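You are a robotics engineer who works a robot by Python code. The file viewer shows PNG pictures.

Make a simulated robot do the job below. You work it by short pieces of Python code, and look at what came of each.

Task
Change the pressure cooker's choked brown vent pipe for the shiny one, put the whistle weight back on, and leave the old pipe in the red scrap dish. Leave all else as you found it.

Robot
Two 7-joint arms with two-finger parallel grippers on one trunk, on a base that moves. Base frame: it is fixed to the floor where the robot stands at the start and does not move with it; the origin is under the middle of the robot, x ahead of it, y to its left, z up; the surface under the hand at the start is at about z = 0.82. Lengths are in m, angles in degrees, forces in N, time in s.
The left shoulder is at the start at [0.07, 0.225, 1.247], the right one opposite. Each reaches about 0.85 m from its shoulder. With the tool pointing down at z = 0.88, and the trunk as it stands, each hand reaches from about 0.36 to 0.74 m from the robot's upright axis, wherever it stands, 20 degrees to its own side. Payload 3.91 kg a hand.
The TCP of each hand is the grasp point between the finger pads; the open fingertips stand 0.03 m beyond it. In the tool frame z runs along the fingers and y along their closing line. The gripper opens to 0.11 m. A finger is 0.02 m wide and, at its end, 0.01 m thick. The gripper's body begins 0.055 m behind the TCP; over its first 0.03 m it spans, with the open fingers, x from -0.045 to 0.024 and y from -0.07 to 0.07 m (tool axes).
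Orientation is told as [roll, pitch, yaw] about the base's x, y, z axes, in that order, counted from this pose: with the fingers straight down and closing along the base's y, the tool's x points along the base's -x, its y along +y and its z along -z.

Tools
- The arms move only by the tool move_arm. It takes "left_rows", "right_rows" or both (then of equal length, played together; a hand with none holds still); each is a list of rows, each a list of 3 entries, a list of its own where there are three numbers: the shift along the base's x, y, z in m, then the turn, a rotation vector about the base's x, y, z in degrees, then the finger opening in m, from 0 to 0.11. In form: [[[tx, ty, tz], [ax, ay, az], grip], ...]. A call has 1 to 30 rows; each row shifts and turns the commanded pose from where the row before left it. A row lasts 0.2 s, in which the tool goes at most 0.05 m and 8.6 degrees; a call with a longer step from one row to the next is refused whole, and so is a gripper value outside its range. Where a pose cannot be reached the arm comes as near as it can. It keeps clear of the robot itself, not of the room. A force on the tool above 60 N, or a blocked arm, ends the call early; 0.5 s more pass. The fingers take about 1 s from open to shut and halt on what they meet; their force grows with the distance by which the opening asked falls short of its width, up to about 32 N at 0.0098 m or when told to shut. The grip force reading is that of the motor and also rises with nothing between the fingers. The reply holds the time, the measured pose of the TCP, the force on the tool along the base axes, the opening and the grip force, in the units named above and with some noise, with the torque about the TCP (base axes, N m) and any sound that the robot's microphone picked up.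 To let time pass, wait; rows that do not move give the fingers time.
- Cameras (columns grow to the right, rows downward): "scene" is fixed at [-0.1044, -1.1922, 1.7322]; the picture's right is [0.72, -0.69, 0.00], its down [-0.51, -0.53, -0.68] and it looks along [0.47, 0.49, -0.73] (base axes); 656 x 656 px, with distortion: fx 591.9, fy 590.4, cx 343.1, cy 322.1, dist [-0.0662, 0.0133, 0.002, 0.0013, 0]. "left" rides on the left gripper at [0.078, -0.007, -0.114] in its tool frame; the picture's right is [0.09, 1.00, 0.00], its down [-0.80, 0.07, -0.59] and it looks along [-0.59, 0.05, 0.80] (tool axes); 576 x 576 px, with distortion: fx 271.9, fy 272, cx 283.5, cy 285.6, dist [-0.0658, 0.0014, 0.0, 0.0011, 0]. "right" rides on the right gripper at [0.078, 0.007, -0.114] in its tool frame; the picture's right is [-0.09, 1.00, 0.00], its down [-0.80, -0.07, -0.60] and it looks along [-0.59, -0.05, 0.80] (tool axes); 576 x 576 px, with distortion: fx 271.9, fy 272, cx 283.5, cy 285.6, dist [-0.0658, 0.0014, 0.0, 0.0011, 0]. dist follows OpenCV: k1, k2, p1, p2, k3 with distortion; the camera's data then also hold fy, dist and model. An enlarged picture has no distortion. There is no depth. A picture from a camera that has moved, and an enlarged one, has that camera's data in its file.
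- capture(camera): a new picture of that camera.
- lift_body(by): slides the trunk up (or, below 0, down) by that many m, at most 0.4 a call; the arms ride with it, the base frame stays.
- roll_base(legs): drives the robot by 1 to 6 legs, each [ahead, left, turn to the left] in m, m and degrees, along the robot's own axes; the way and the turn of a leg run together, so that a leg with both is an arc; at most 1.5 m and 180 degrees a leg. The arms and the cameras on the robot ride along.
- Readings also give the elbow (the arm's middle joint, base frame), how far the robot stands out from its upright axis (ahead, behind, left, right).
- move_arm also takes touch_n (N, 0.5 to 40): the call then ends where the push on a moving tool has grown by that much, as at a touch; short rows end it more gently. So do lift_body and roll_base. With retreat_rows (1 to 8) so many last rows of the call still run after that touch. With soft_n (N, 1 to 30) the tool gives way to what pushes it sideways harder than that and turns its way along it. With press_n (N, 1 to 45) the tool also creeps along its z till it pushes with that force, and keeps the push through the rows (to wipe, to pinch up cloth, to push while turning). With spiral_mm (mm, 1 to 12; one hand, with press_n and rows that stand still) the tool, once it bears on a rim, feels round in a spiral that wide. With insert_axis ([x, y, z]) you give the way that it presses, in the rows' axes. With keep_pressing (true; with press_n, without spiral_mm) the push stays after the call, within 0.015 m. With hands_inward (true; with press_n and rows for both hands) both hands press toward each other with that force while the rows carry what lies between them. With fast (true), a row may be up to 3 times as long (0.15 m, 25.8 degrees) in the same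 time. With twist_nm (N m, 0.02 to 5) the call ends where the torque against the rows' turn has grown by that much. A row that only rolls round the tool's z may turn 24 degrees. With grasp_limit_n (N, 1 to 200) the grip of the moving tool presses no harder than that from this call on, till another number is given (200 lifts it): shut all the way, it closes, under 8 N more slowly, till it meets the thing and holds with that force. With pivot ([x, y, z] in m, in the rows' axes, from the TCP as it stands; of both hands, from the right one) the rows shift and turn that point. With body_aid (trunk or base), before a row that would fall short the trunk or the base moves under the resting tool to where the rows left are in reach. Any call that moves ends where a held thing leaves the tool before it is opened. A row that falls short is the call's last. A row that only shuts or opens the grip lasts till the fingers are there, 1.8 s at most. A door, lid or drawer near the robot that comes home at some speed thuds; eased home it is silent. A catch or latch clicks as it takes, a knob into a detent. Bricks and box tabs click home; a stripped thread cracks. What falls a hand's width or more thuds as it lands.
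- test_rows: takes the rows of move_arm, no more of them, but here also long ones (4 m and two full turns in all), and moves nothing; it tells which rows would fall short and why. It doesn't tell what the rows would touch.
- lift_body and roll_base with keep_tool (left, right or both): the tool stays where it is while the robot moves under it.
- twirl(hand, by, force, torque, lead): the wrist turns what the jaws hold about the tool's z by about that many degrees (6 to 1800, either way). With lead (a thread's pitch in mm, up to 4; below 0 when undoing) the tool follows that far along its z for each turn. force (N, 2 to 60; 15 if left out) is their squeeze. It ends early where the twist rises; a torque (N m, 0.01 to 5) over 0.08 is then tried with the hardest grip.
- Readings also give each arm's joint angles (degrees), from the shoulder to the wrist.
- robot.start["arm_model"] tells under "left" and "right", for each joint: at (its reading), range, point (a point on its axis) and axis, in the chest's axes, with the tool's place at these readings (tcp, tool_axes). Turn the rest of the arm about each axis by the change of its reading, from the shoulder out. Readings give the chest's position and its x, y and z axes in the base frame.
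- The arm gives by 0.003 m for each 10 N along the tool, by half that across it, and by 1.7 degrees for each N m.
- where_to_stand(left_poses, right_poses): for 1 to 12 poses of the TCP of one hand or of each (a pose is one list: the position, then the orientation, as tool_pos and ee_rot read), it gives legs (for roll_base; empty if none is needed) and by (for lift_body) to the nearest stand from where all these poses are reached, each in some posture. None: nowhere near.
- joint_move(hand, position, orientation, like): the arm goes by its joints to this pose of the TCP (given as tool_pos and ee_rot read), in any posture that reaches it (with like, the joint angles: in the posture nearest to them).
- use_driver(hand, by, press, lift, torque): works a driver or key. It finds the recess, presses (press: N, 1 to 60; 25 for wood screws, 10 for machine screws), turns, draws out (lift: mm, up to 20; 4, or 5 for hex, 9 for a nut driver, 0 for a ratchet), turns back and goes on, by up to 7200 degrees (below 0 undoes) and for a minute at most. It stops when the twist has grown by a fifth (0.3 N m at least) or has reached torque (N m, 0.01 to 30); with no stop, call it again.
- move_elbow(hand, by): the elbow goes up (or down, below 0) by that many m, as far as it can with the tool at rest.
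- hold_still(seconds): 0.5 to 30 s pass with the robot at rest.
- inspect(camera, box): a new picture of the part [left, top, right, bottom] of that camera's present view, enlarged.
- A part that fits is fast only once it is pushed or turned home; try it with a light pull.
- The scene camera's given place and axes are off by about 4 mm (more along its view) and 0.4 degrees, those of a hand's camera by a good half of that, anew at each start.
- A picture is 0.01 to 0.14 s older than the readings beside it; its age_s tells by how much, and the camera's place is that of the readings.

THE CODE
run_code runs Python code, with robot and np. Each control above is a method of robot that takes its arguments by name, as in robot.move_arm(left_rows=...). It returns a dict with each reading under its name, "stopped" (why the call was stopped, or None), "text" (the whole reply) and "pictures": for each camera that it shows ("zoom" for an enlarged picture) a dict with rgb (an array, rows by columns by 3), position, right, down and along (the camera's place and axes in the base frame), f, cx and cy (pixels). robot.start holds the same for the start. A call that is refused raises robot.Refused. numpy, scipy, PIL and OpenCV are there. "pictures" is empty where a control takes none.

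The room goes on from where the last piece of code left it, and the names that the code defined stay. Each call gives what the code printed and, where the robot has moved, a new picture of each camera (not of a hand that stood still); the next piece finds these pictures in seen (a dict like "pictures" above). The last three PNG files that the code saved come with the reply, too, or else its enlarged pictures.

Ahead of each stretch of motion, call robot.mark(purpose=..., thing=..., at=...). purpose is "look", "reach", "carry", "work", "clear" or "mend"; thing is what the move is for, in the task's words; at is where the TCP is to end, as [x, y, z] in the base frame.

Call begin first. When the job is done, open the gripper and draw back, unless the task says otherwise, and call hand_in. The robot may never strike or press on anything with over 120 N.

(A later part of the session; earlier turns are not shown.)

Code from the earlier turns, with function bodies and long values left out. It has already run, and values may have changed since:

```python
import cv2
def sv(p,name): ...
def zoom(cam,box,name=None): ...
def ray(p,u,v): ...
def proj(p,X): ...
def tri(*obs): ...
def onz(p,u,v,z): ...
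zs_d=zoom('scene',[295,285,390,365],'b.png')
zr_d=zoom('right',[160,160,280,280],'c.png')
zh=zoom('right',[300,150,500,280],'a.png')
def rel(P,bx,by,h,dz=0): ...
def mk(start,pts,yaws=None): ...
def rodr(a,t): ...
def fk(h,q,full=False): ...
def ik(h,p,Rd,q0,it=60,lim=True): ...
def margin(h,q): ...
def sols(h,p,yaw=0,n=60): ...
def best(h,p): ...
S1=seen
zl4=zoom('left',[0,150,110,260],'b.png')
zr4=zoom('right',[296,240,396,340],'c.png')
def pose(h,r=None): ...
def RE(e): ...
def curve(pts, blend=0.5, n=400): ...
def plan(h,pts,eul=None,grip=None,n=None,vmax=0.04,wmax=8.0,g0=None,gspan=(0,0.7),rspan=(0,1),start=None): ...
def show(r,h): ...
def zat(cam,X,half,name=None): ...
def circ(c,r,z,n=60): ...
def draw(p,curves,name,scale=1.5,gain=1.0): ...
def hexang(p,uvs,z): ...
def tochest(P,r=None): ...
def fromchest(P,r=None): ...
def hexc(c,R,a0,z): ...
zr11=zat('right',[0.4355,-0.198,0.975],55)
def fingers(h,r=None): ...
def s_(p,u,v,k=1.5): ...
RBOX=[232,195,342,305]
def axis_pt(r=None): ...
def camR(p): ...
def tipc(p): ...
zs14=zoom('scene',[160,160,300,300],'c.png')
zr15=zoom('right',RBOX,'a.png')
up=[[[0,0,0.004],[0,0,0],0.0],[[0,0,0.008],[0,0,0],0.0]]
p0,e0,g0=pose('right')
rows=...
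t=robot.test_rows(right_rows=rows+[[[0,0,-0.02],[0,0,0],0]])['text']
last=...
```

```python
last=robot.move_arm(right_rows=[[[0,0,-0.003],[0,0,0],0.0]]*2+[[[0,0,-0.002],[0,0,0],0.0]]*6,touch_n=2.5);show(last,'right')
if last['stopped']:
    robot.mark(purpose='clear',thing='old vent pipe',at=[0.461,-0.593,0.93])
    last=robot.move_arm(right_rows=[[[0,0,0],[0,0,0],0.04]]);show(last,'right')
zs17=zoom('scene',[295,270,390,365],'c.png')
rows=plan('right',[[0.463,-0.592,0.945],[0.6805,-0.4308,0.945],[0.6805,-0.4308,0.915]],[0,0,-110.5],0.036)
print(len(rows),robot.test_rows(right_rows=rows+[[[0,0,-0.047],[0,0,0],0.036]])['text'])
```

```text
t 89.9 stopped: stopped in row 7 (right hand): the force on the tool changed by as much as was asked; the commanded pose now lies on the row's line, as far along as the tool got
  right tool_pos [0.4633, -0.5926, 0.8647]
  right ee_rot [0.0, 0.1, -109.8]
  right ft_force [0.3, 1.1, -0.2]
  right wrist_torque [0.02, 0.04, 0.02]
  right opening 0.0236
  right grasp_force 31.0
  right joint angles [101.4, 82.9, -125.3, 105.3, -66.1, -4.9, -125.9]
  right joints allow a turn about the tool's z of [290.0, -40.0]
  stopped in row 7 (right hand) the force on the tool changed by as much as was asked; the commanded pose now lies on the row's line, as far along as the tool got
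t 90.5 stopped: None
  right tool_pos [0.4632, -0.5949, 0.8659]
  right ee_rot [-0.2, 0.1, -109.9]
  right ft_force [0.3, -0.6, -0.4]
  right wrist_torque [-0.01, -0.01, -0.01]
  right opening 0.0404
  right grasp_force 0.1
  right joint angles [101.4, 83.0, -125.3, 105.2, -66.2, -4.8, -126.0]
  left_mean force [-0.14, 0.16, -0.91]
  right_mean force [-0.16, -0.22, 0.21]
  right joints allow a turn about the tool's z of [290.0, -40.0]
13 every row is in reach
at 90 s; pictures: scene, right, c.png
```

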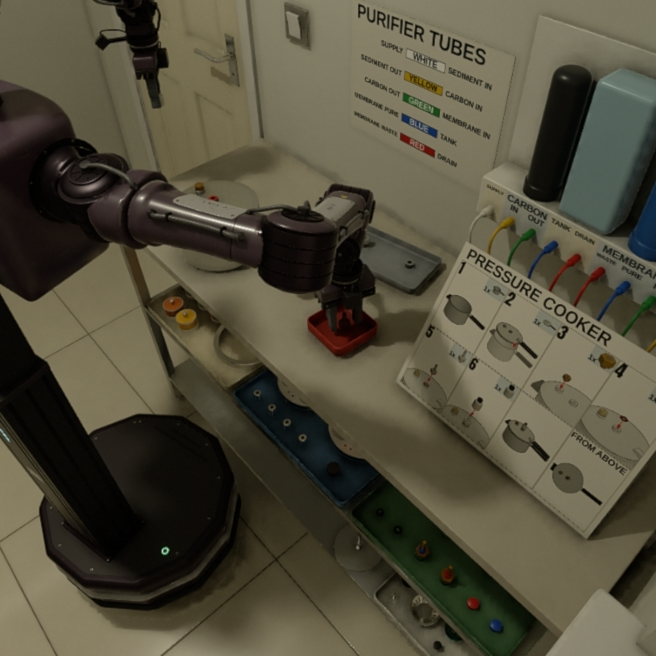

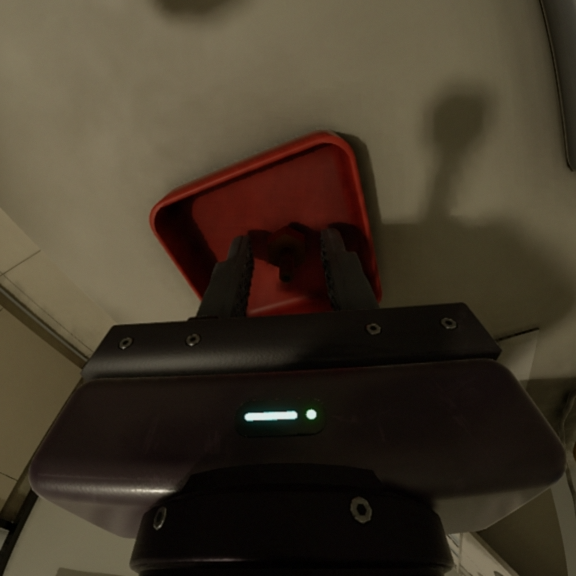

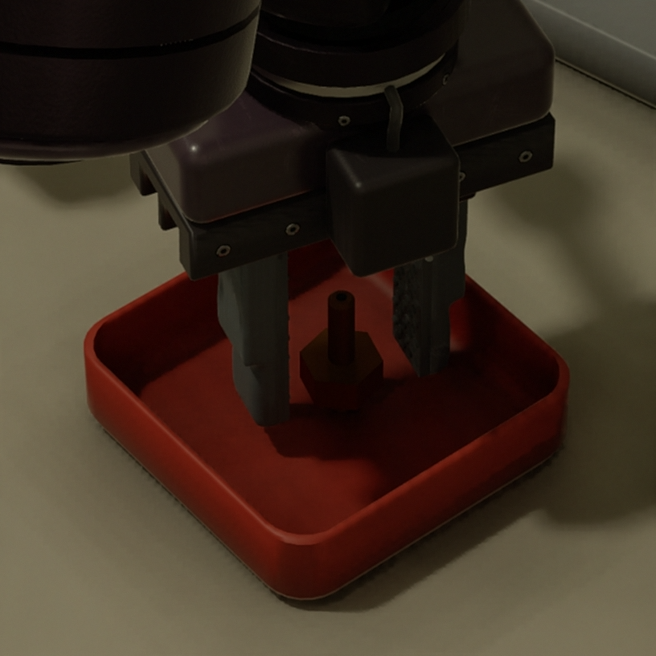

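```python
robot.mark(purpose='reach',thing='shiny vent pipe',at=[0.6805,-0.4308,0.870])
rows=plan('right',[[0.463,-0.5945,0.945],[0.6805,-0.4308,0.945],[0.6805,-0.4308,0.912]],[0,0,-110.5],0.034)
last=robot.move_arm(right_rows=rows);show(last,'right')
zr18=zoom('right',[232,165,342,275],'a.png');zs18=zoom('scene',[335,200,395,260],'b.png')
print('tips',tipc(zr18),last['trunk travel left (down, up)'],last['left_tool_pos'])
```

```text
t 94.1 stopped: None
  right tool_pos [0.6811, -0.4296, 0.9107]
  right ee_rot [0.1, 0.0, -110.3]
  right ft_force [-0.3, 0.3, 0.3]
  right wrist_torque [-0.02, -0.02, -0.01]
  right opening 0.0344
  right grasp_force 0.1
  right joint angles [93.1, 29.7, -117.2, 49.3, -71.4, 18.2, -124.3]
  right joints allow a turn about the tool's z of [310.0, -60.0]
tips [ 0.681  -0.4302  0.8819] [-0.743, 0.197] [0.4787, 0.0619, 1.108]
at 94 s; pictures: scene, right, a.png, b.png
```

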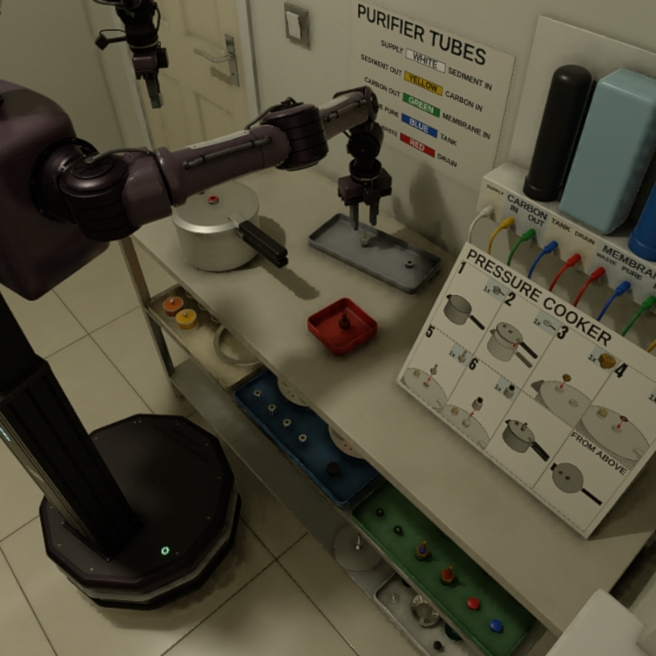

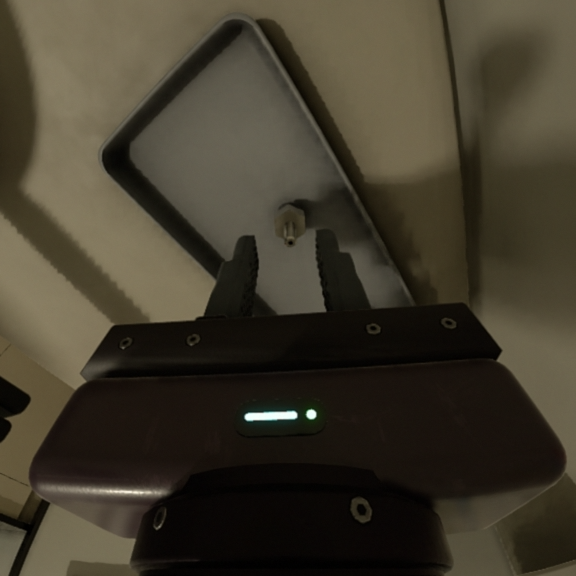

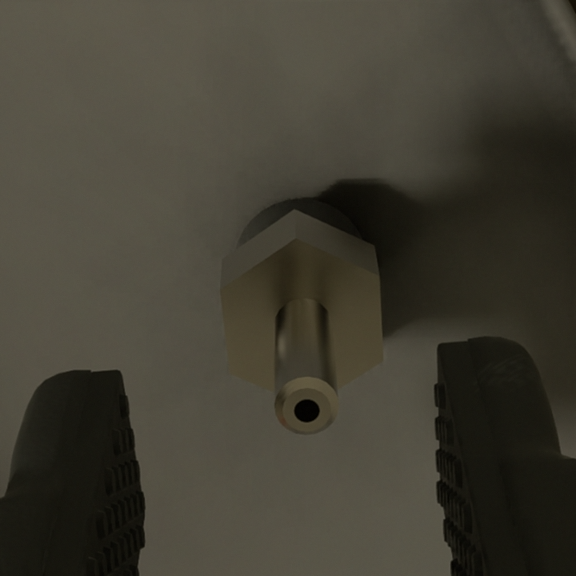

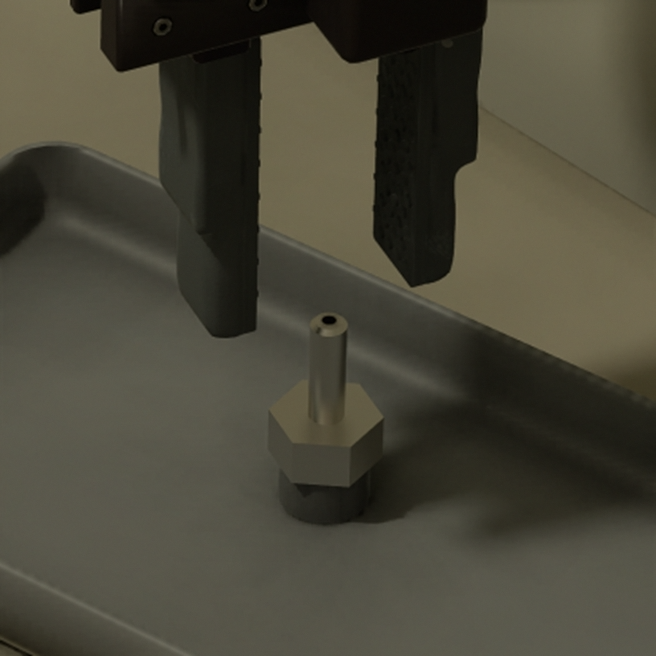

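```python
H=tri((zr18,303,322),(zs18,326,414));Tp=tri((zr18,307,410.5),(zs18,329,319))
A1=tri((zr18,438,344),(zs18,374,240));A2=tri((zr18,440,500),(zs18,411,286));B2=tri((zr18,141,526),(zs18,256,330))
print(H,Tp,A1,A2,B2,sep='\n')
fc=(A1[0]+B2[0])/2;print('rel',H[0]-fc, Tp[0]-fc)
for z in (0.846,0.848,0.850):
    hexang(zr18,[(221,288),(296,238),(379,274),(383,359)],z); print(z,onz(zr18,303,322,z)-tipc(zr18),onz(zr18,307,410.5,z+0.0254)-tipc(zr18))
hexang(zr11,[s_(zr11,u,v)[1:] for u,v in ((269,370),(409,282),(561,347),(571,495))],0.972)
```

```text
(array([ 0.6865, -0.4338,  0.8499]), [0.0037, 0.0037])
(array([ 0.6865, -0.4338,  0.8756]), [0.0037, 0.0037])
(array([ 0.7047, -0.4287,  0.8838]), [0.0039, 0.0039])
(array([ 0.6977, -0.4467,  0.8851]), [0.0039, 0.0039])
(array([ 0.664 , -0.4342,  0.8855]), [0.0034, 0.0034])
rel [ 0.0021 -0.0024 -0.0347] [ 0.0021 -0.0024 -0.009 ]
edge 0.0122 normal mod 60 38.9
edge 0.0123 normal mod 60 40.7
edge 0.0126 normal mod 60 40.0
centre [ 0.683  -0.4332  0.846 ] diag 0.024865236777477095 normal 39.5
0.846 [ 0.0021 -0.0027 -0.0359] [ 0.0019 -0.003  -0.0105]
edge 0.0121 normal mod 60 39.0
edge 0.0121 normal mod 60 40.7
edge 0.0123 normal mod 60 40.1
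centre [ 0.6834 -0.4324  0.848 ] diag 0.024570307283385825 normal 39.7
0.848 [ 0.0024 -0.0019 -0.0339] [ 0.0023 -0.002  -0.0085]
edge 0.0121 normal mod 60 39.1
edge 0.012 normal mod 60 40.6
edge 0.0122 normal mod 60 39.9
centre [ 0.6836 -0.4315  0.85  ] diag 0.024288680491125942 normal 39.7
0.85 [ 0.0028 -0.001  -0.0319] [ 0.0027 -0.0011 -0.0065]
edge 0.0124 normal mod 60 28.5
edge 0.012 normal mod 60 29.5
edge 0.0125 normal mod 60 29.6
centre [ 0.4358 -0.1964  0.972 ] diag 0.02470323865407125 normal 29.1
at 94 s; pictures: none, as the robot has not moved
```

```python
p0,e0,g0=pose('right')
rows=plan('right',[p0+[0.0022,-0.0023,-0.02],p0+[0.0022,-0.0023,-0.0422]],None,0.031,n=4)
last=robot.move_arm(right_rows=rows);show(last,'right')
zr19=zoom('right',RBOX);zs19=zoom('scene',[335,200,395,260],'b.png')
c=tipc(zr19);print(c)
draw(zr19,[hexc(c,0.01235,39.6,c[2]+0.0075),hexc(c,0.01235,39.6,c[2]+0.0075-0.011),circ(c,0.0016,c[2]+0.0075+0.0254)],'a.png',gain=1.6)
```

```text
t 95.3 stopped: None
  right tool_pos [0.682, -0.4301, 0.8683]
  right ee_rot [0.1, -0.1, -110.7]
  right ft_force [0.2, 0.4, 1.0]
  right wrist_torque [-0.02, 0.04, -0.02]
  right opening 0.0313
  right grasp_force 0.1
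  right joint angles [88.0, 27.2, -118.0, 44.1, -67.4, 18.8, -124.6]
  right joints allow a turn about the tool's z of [330.0, -60.0]
[ 0.6846 -0.4318  0.8403]
at 95 s; pictures: scene, right, b.png, a.png
```

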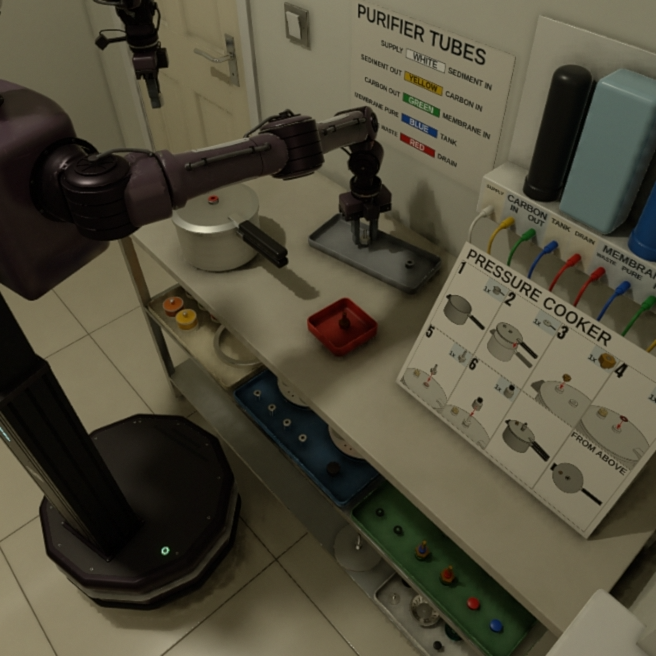

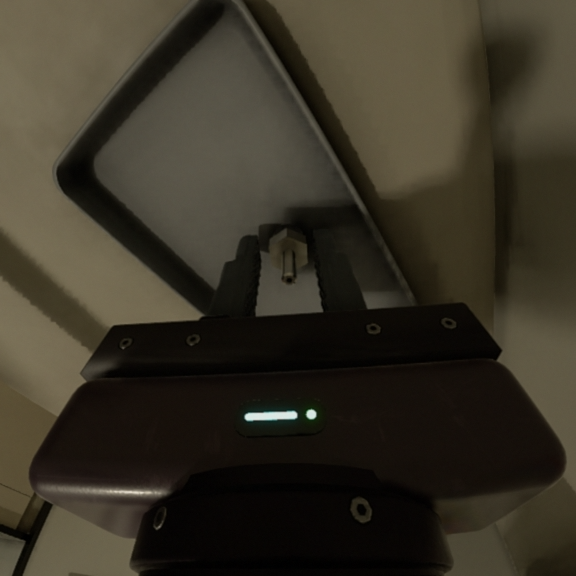

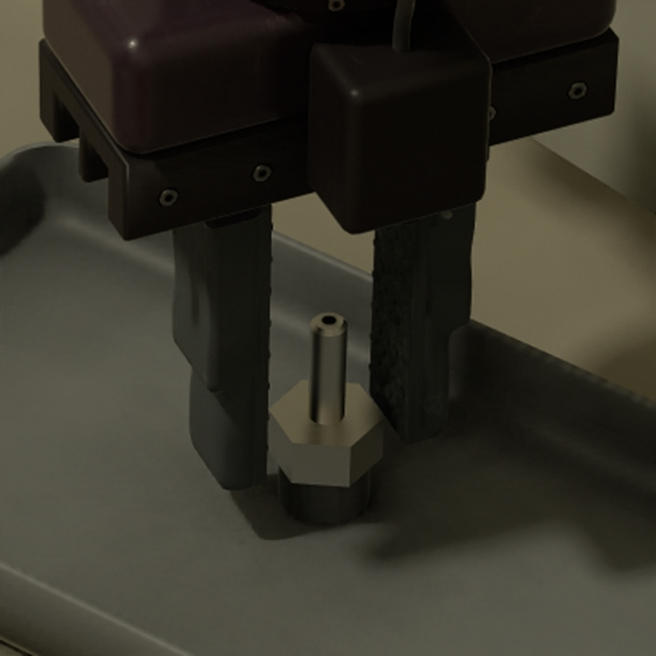

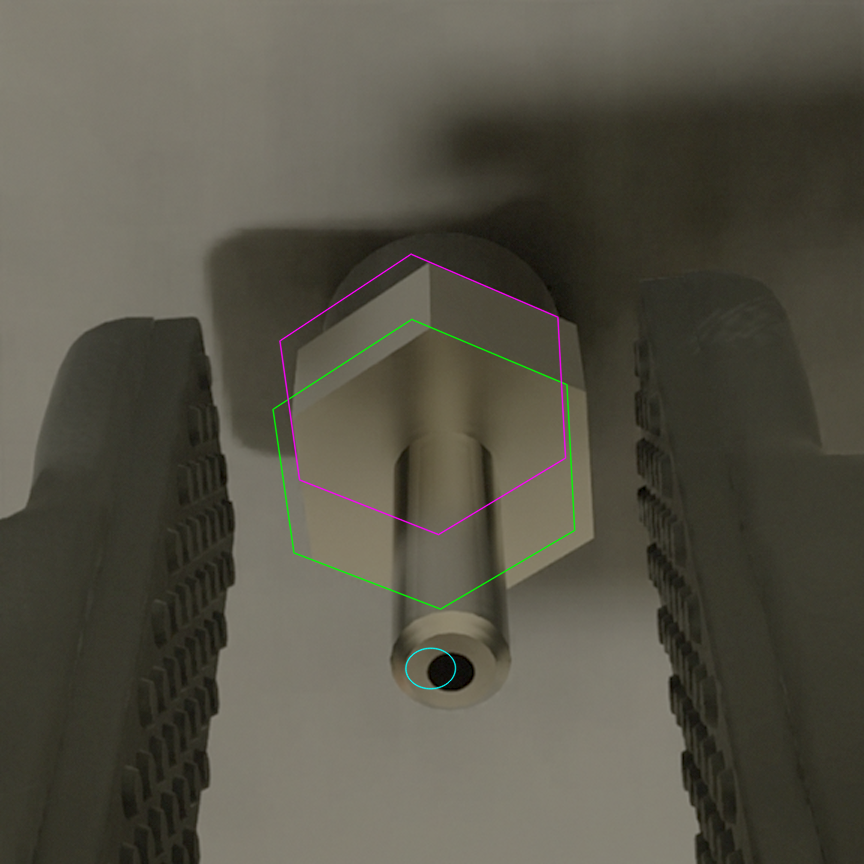

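```python
last=robot.move_arm(right_rows=[[[0.0008,-0.0008,0.0002],[0,0,0],0.027],[[0,0,0],[0,0,0],0.0]],grasp_limit_n=25);show(last,'right')
zr20=zoom('right',RBOX,'a.png')
if 0.021<last['right_opening']<0.0255:
    robot.mark(purpose='carry',thing='shiny vent pipe',at=[0.4375,-0.197,1.002])
    last=robot.move_arm(right_rows=[[[0,0,0.005],[0,0,0],0.0]]*3,touch_n=6);show(last,'right')
zr21=zoom('right',RBOX,'b.png');zs21=zoom('scene',[335,200,395,260],'c.png')
```

```text
t 96.2 stopped: None
  right tool_pos [0.6824, -0.4315, 0.8695]
  right ee_rot [0.0, -0.1, -110.7]
  right ft_force [-0.3, 0.1, -0.2]
  right wrist_torque [0.02, 0.0, -0.04]
  right opening 0.0238
  right grasp_force 22.8
  right joint angles [87.9, 27.0, -118.3, 43.3, -67.4, 19.2, -125.0]
  right joints allow a turn about the tool's z of [330.0, -60.0]
t 97.2 stopped: None
  right tool_pos [0.6836, -0.4319, 0.8841]
  right ee_rot [0.0, -0.1, -110.6]
  right ft_force [-0.4, 0.3, -0.5]
  right wrist_torque [0.0, 0.0, 0.02]
  right opening 0.0238
  right grasp_force 22.3
  right joint angles [89.7, 27.9, -117.9, 45.2, -68.9, 19.0, -124.8]
  right joints allow a turn about the tool's z of [310.0, -60.0]
at 97 s; pictures: scene, right, a.png, b.png, c.png
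```

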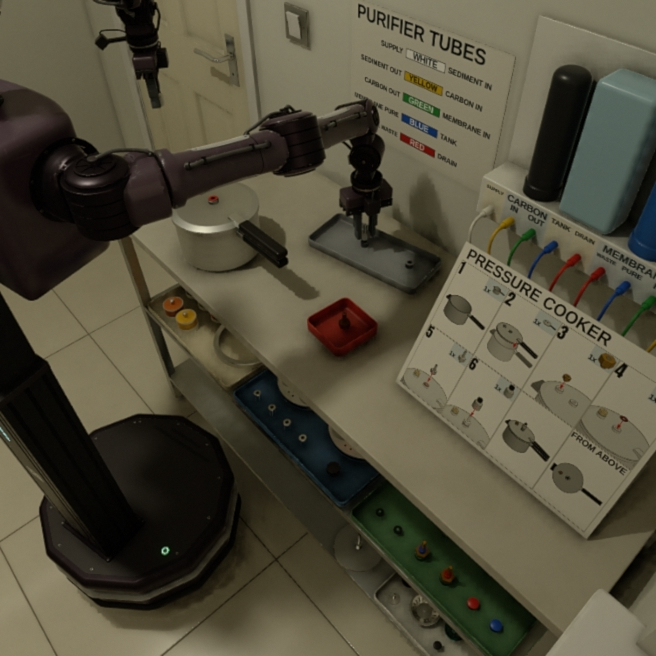

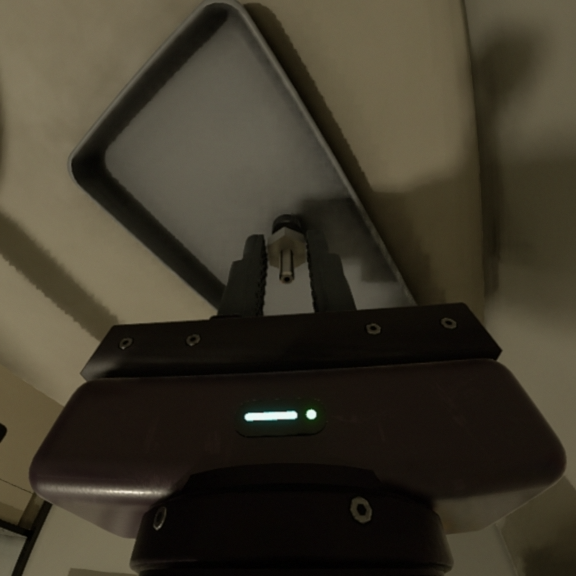

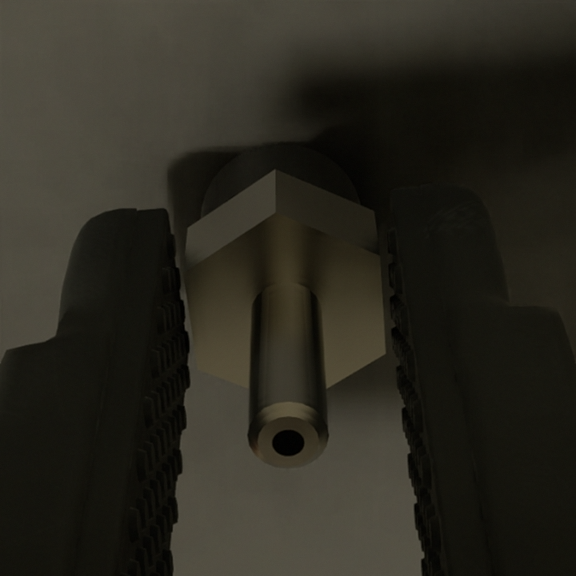

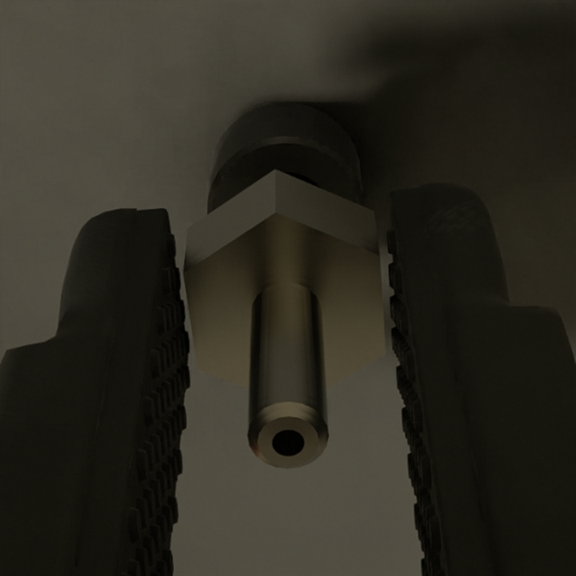

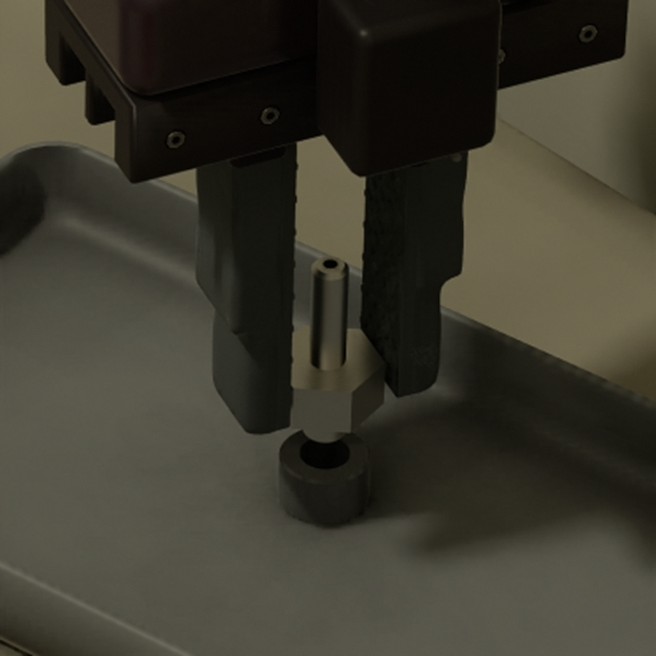

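```python
rows=plan('right',[[0.68,-0.428,0.94],[0.56,-0.315,1.04],[0.4378,-0.197,1.045],[0.4378,-0.197,1.012]],[0,0,-110.6],0.0,g0=0.0)
t=robot.test_rows(right_rows=rows+[[[0,0,-0.02],[0,0,0],0]])['text'];print(len(rows),t)
if t.startswith('every'):
    robot.mark(purpose='carry',thing='shiny vent pipe',at=[0.4375,-0.197,0.999])
    last=robot.move_arm(right_rows=rows);show(last,'right')
    zr22=zoom('right',[232,185,342,295]);zl22=zat('left',[0.4375,-0.198,0.975],48);zs22=zoom('scene',[180,165,240,225])
    draw(zr22,[],'a.png',gain=1.5);draw(zl22,[],'b.png',gain=1.5);draw(zs22,[],'c.png',gain=1.5)
    print(tipc(zr22))
```

```text
16 every row is in reach
t 101.3 stopped: None
  right tool_pos [0.4361, -0.1979, 1.012]
  right ee_rot [0.0, -0.2, -110.7]
  right ft_force [0.2, -0.1, 0.3]
  right wrist_torque [-0.02, -0.01, 0.06]
  right opening 0.0238
  right grasp_force 22.6
  right joint angles [115.5, 17.9, -114.2, 105.0, -68.5, 19.1, -60.2]
  right joints allow a turn about the tool's z of [230.0, -130.0]
[ 0.4379 -0.1983  0.9834]
at 101 s; pictures: scene, right, a.png, b.png, c.png
```

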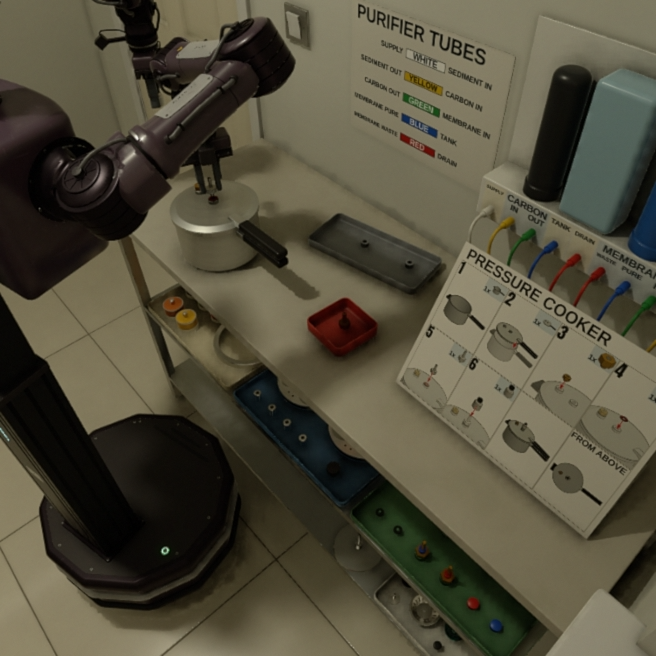

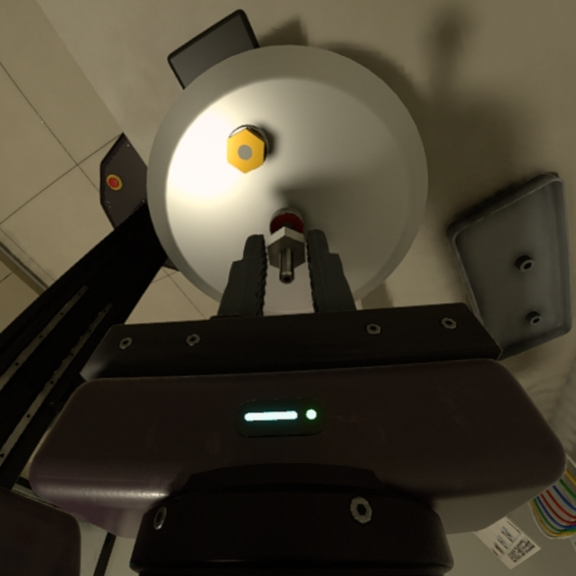

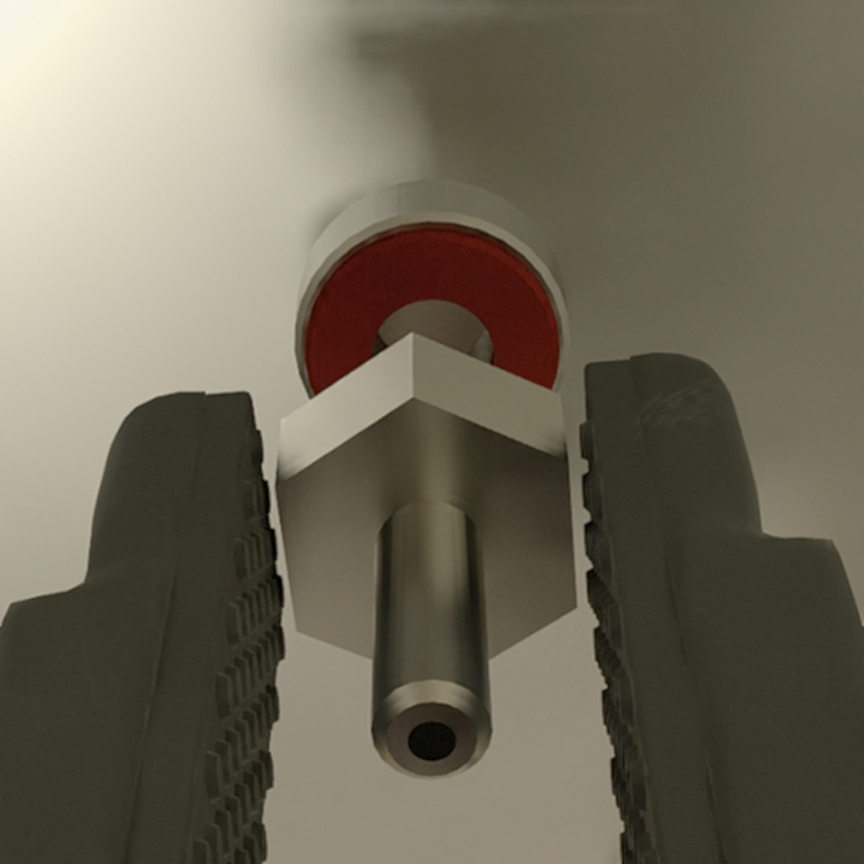

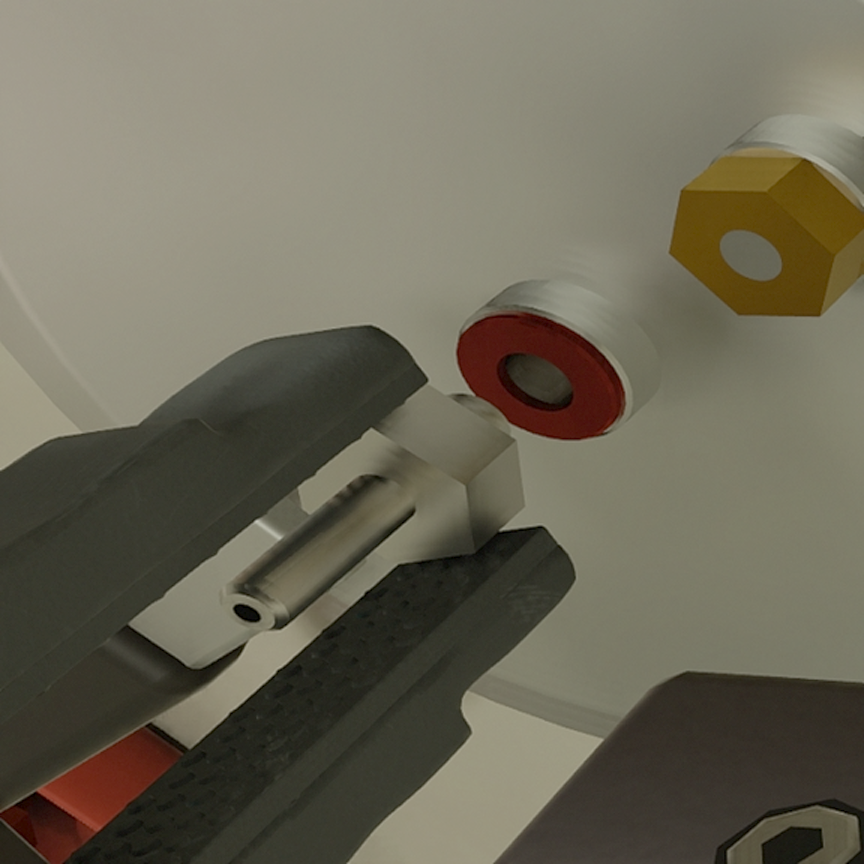

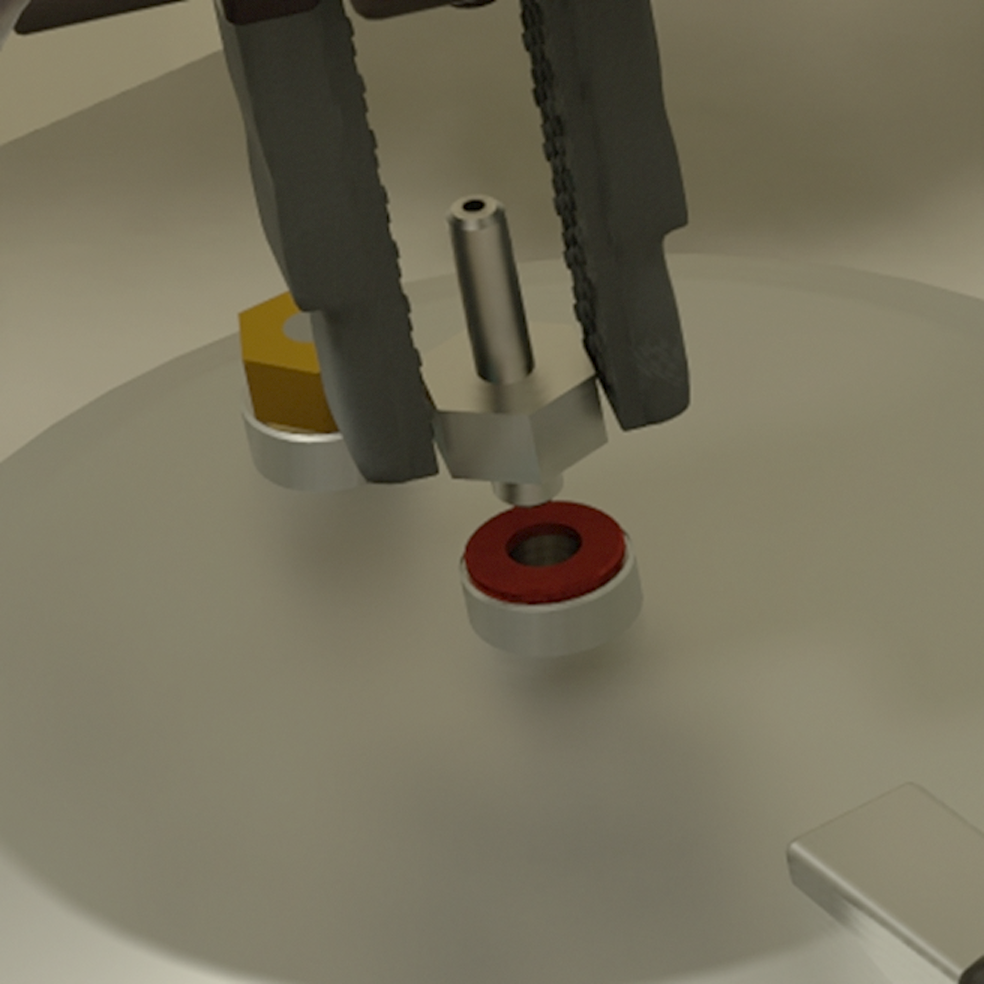

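```python
W_=tri(s_(zr22,435,355),s_(zl22,535,381),s_(zs22,544,545));T_=tri(s_(zr22,432,741),s_(zl22,247,613),s_(zs22,474,206));H_=tri(s_(zr22,426.5,545.5),s_(zl22,386,498),s_(zs22,506,367))
print(W_,T_,H_,sep='\n')
def anchor(p,u,v,X):
    # shift a camera so that its ray through (u,v) meets X
    o,d=ray(p,u,v);q=dict(p);e=(X-o)-d*((X-o)@d);q['position']=o+e;return q
W0=np.array([0.4375,-0.1975,0.960])
ar=anchor(*s_(zr22,435,355),W0);al=anchor(*s_(zl22,535,381),W0);as_=anchor(*s_(zs22,544,545),W0)
print('tip',tri(s_(ar,432,741),s_(al,247,613),s_(as_,474,206)),tri(s_(al,247,613),s_(as_,474,206)))
print('hex',tri(s_(ar,426.5,545.5),s_(al,386,498),s_(as_,506,367)))
print('stud',[onz(*s_(as_,527.5,484),z) for z in (0.970,0.971,0.972)])
```

```text
(array([ 0.4406, -0.197 ,  0.9617]), [0.001, 0.003, 0.0039])
(array([ 0.4395, -0.198 ,  1.017 ]), [0.0011, 0.0029, 0.0039])
(array([ 0.4395, -0.198 ,  0.9917]), [0.0013, 0.0028, 0.004])
tip (array([ 0.4363, -0.1985,  1.0155]), [0.0001, 0.0002, 0.0001]) (array([ 0.4363, -0.1986,  1.0155]), [0.0001, 0.0001])
hex (array([ 0.4363, -0.1985,  0.9901]), [0.0004, 0.0003, 0.0001])
stud [array([ 0.4371, -0.197 ,  0.97  ]), array([ 0.4363, -0.1983,  0.971 ]), array([ 0.4356, -0.1996,  0.972 ])]
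at 101 s; pictures: none, as the robot has not moved
```

```python
last=robot.move_arm(right_rows=[[[0.0008,0.0007,-0.0045],[0,0,0],0.0],[[0.0004,0.0003,-0.004],[0,0,0],0.0]]);show(last,'right')
zr23=zoom('right',[232,185,342,295]);zl23=zat('left',[0.4375,-0.198,0.975],48);zs23=zoom('scene',[180,165,240,225])
draw(zr23,[],'a.png',gain=1.5);draw(zl23,[],'b.png',gain=1.5)
q=dict(zs23);q['position']=as_['position']
draw(q,[np.array([W0,W0+[0,0,0.06]])],'c.png',gain=1.5)
print(tipc(zr23))
```

```text
t 102.0 stopped: None
  right tool_pos [0.4372, -0.1958, 1.0033]
  right ee_rot [0.0, -0.2, -110.6]
  right ft_force [-0.3, 0.5, -0.1]
  right wrist_torque [0.03, 0.0, -0.04]
  right opening 0.0238
  right grasp_force 21.9
  right joint angles [114.5, 17.6, -114.8, 104.5, -67.9, 18.2, -60.4]
  right joints allow a turn about the tool's z of [230.0, -130.0]
[ 0.4389 -0.1973  0.9734]
at 102 s; pictures: scene, right, a.png, b.png, c.png
```

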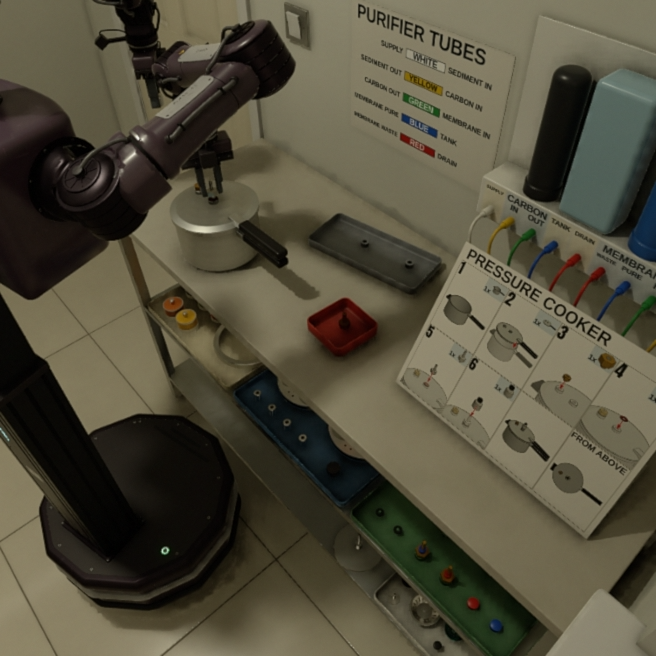

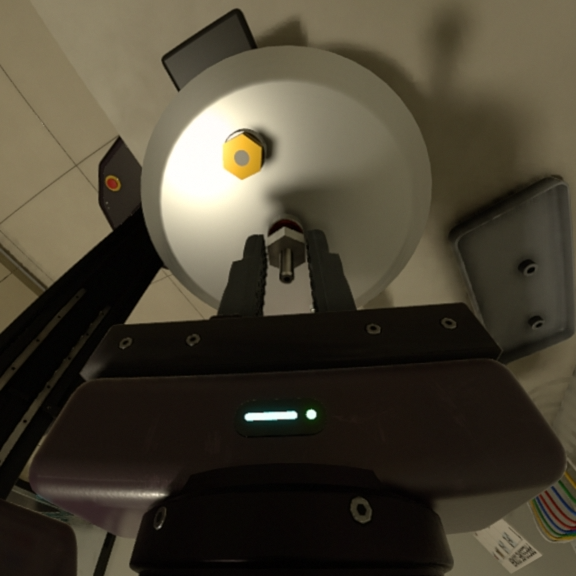

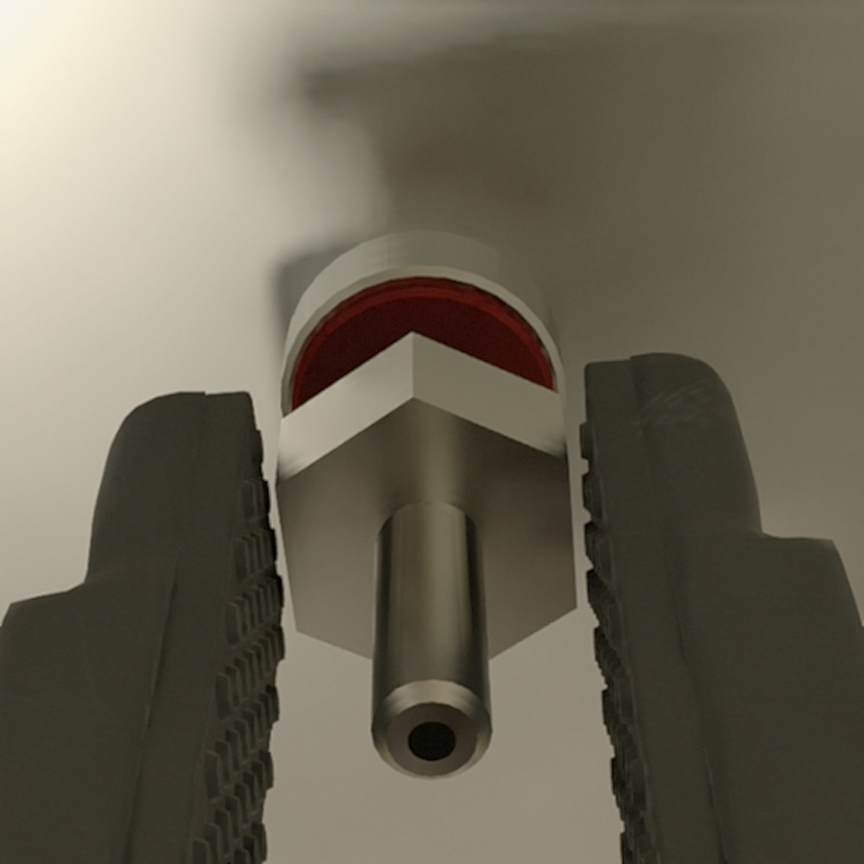

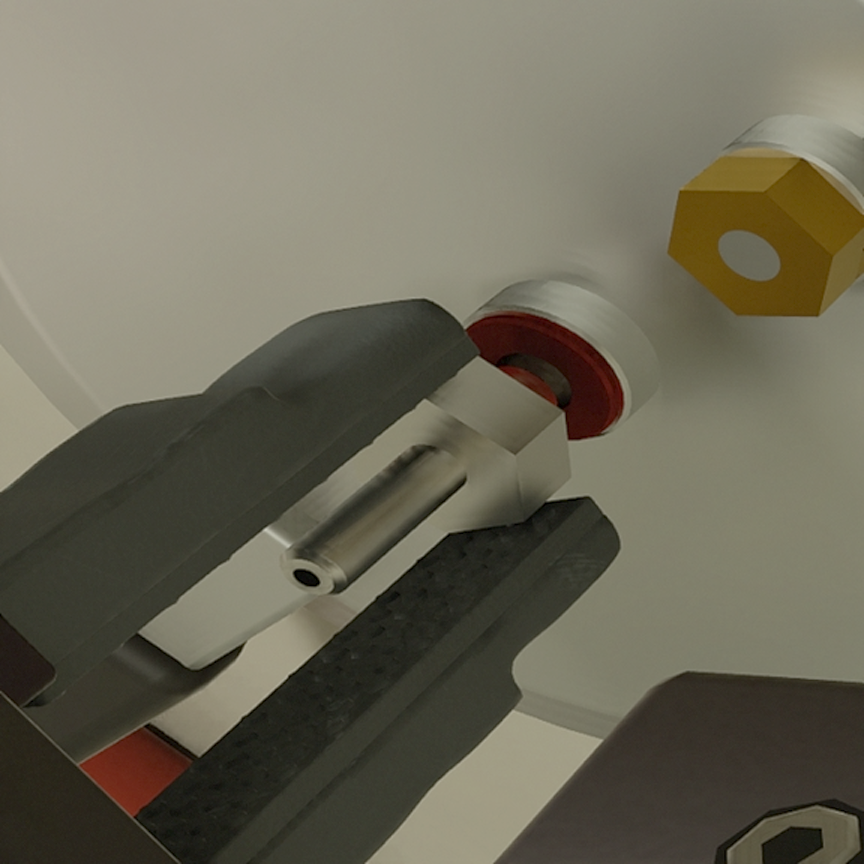

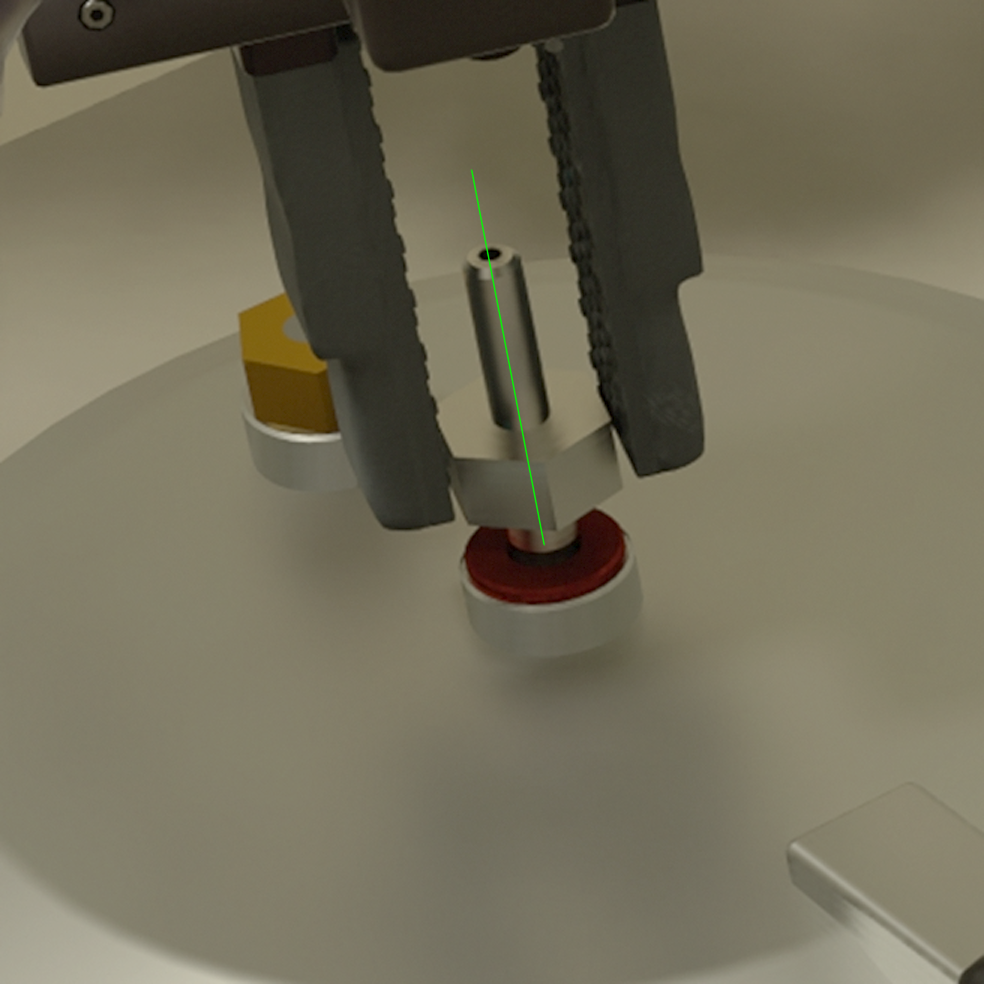

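```python
al=anchor(*s_(zl23,533.5,381.5),W0)
Tq=tri(s_(al,306,577),s_(as_,489,254.5));print(Tq)
d=W0-Tq[0];print(d)
if np.linalg.norm(d[:2])<0.0012:
    rows=[[[float(d[0]),float(d[1]),-0.001],[0,0,0],0.0]]+[[[0,0,-0.001],[0,0,0],0.0]]*7
    last=robot.move_arm(right_rows=rows,touch_n=3);show(last,'right')
    zr24=zoom('right',[232,185,342,295]);zl24=zat('left',[0.4375,-0.198,0.975],48);zs24=zoom('scene',[180,165,240,225])
    draw(zr24,[],'a.png',gain=1.5);draw(zl24,[],'b.png',gain=1.5)
    q=dict(zs24);q['position']=as_['position']
    draw(q,[np.array([W0,W0+[0,0,0.06]])],'c.png',gain=1.5)
```

```text
(array([ 0.4376, -0.1979,  1.007 ]), [0.0001, 0.0001])
[-0.0001  0.0004 -0.047 ]
t 104.0 stopped: stopped in row 7 (right hand): the force on the tool changed by as much as was asked; the commanded pose now lies on the row's line, as far along as the tool got
  right tool_pos [0.4378, -0.1955, 0.9993]
  right ee_rot [0.1, -0.1, -110.6]
  right ft_force [1.2, 1.0, -1.4]
  right wrist_torque [-0.02, -0.03, -0.03]
  right opening 0.0238
  right grasp_force 22.5
  right joint angles [114.0, 17.5, -115.0, 104.4, -67.6, 17.6, -60.4]
  right joints allow a turn about the tool's z of [230.0, -130.0]
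  stopped in row 7 (right hand) the force on the tool changed by as much as was asked; the commanded pose now lies on the row's line, as far along as the tool got
at 104 s; pictures: scene, right, a.png, b.png, c.png
```

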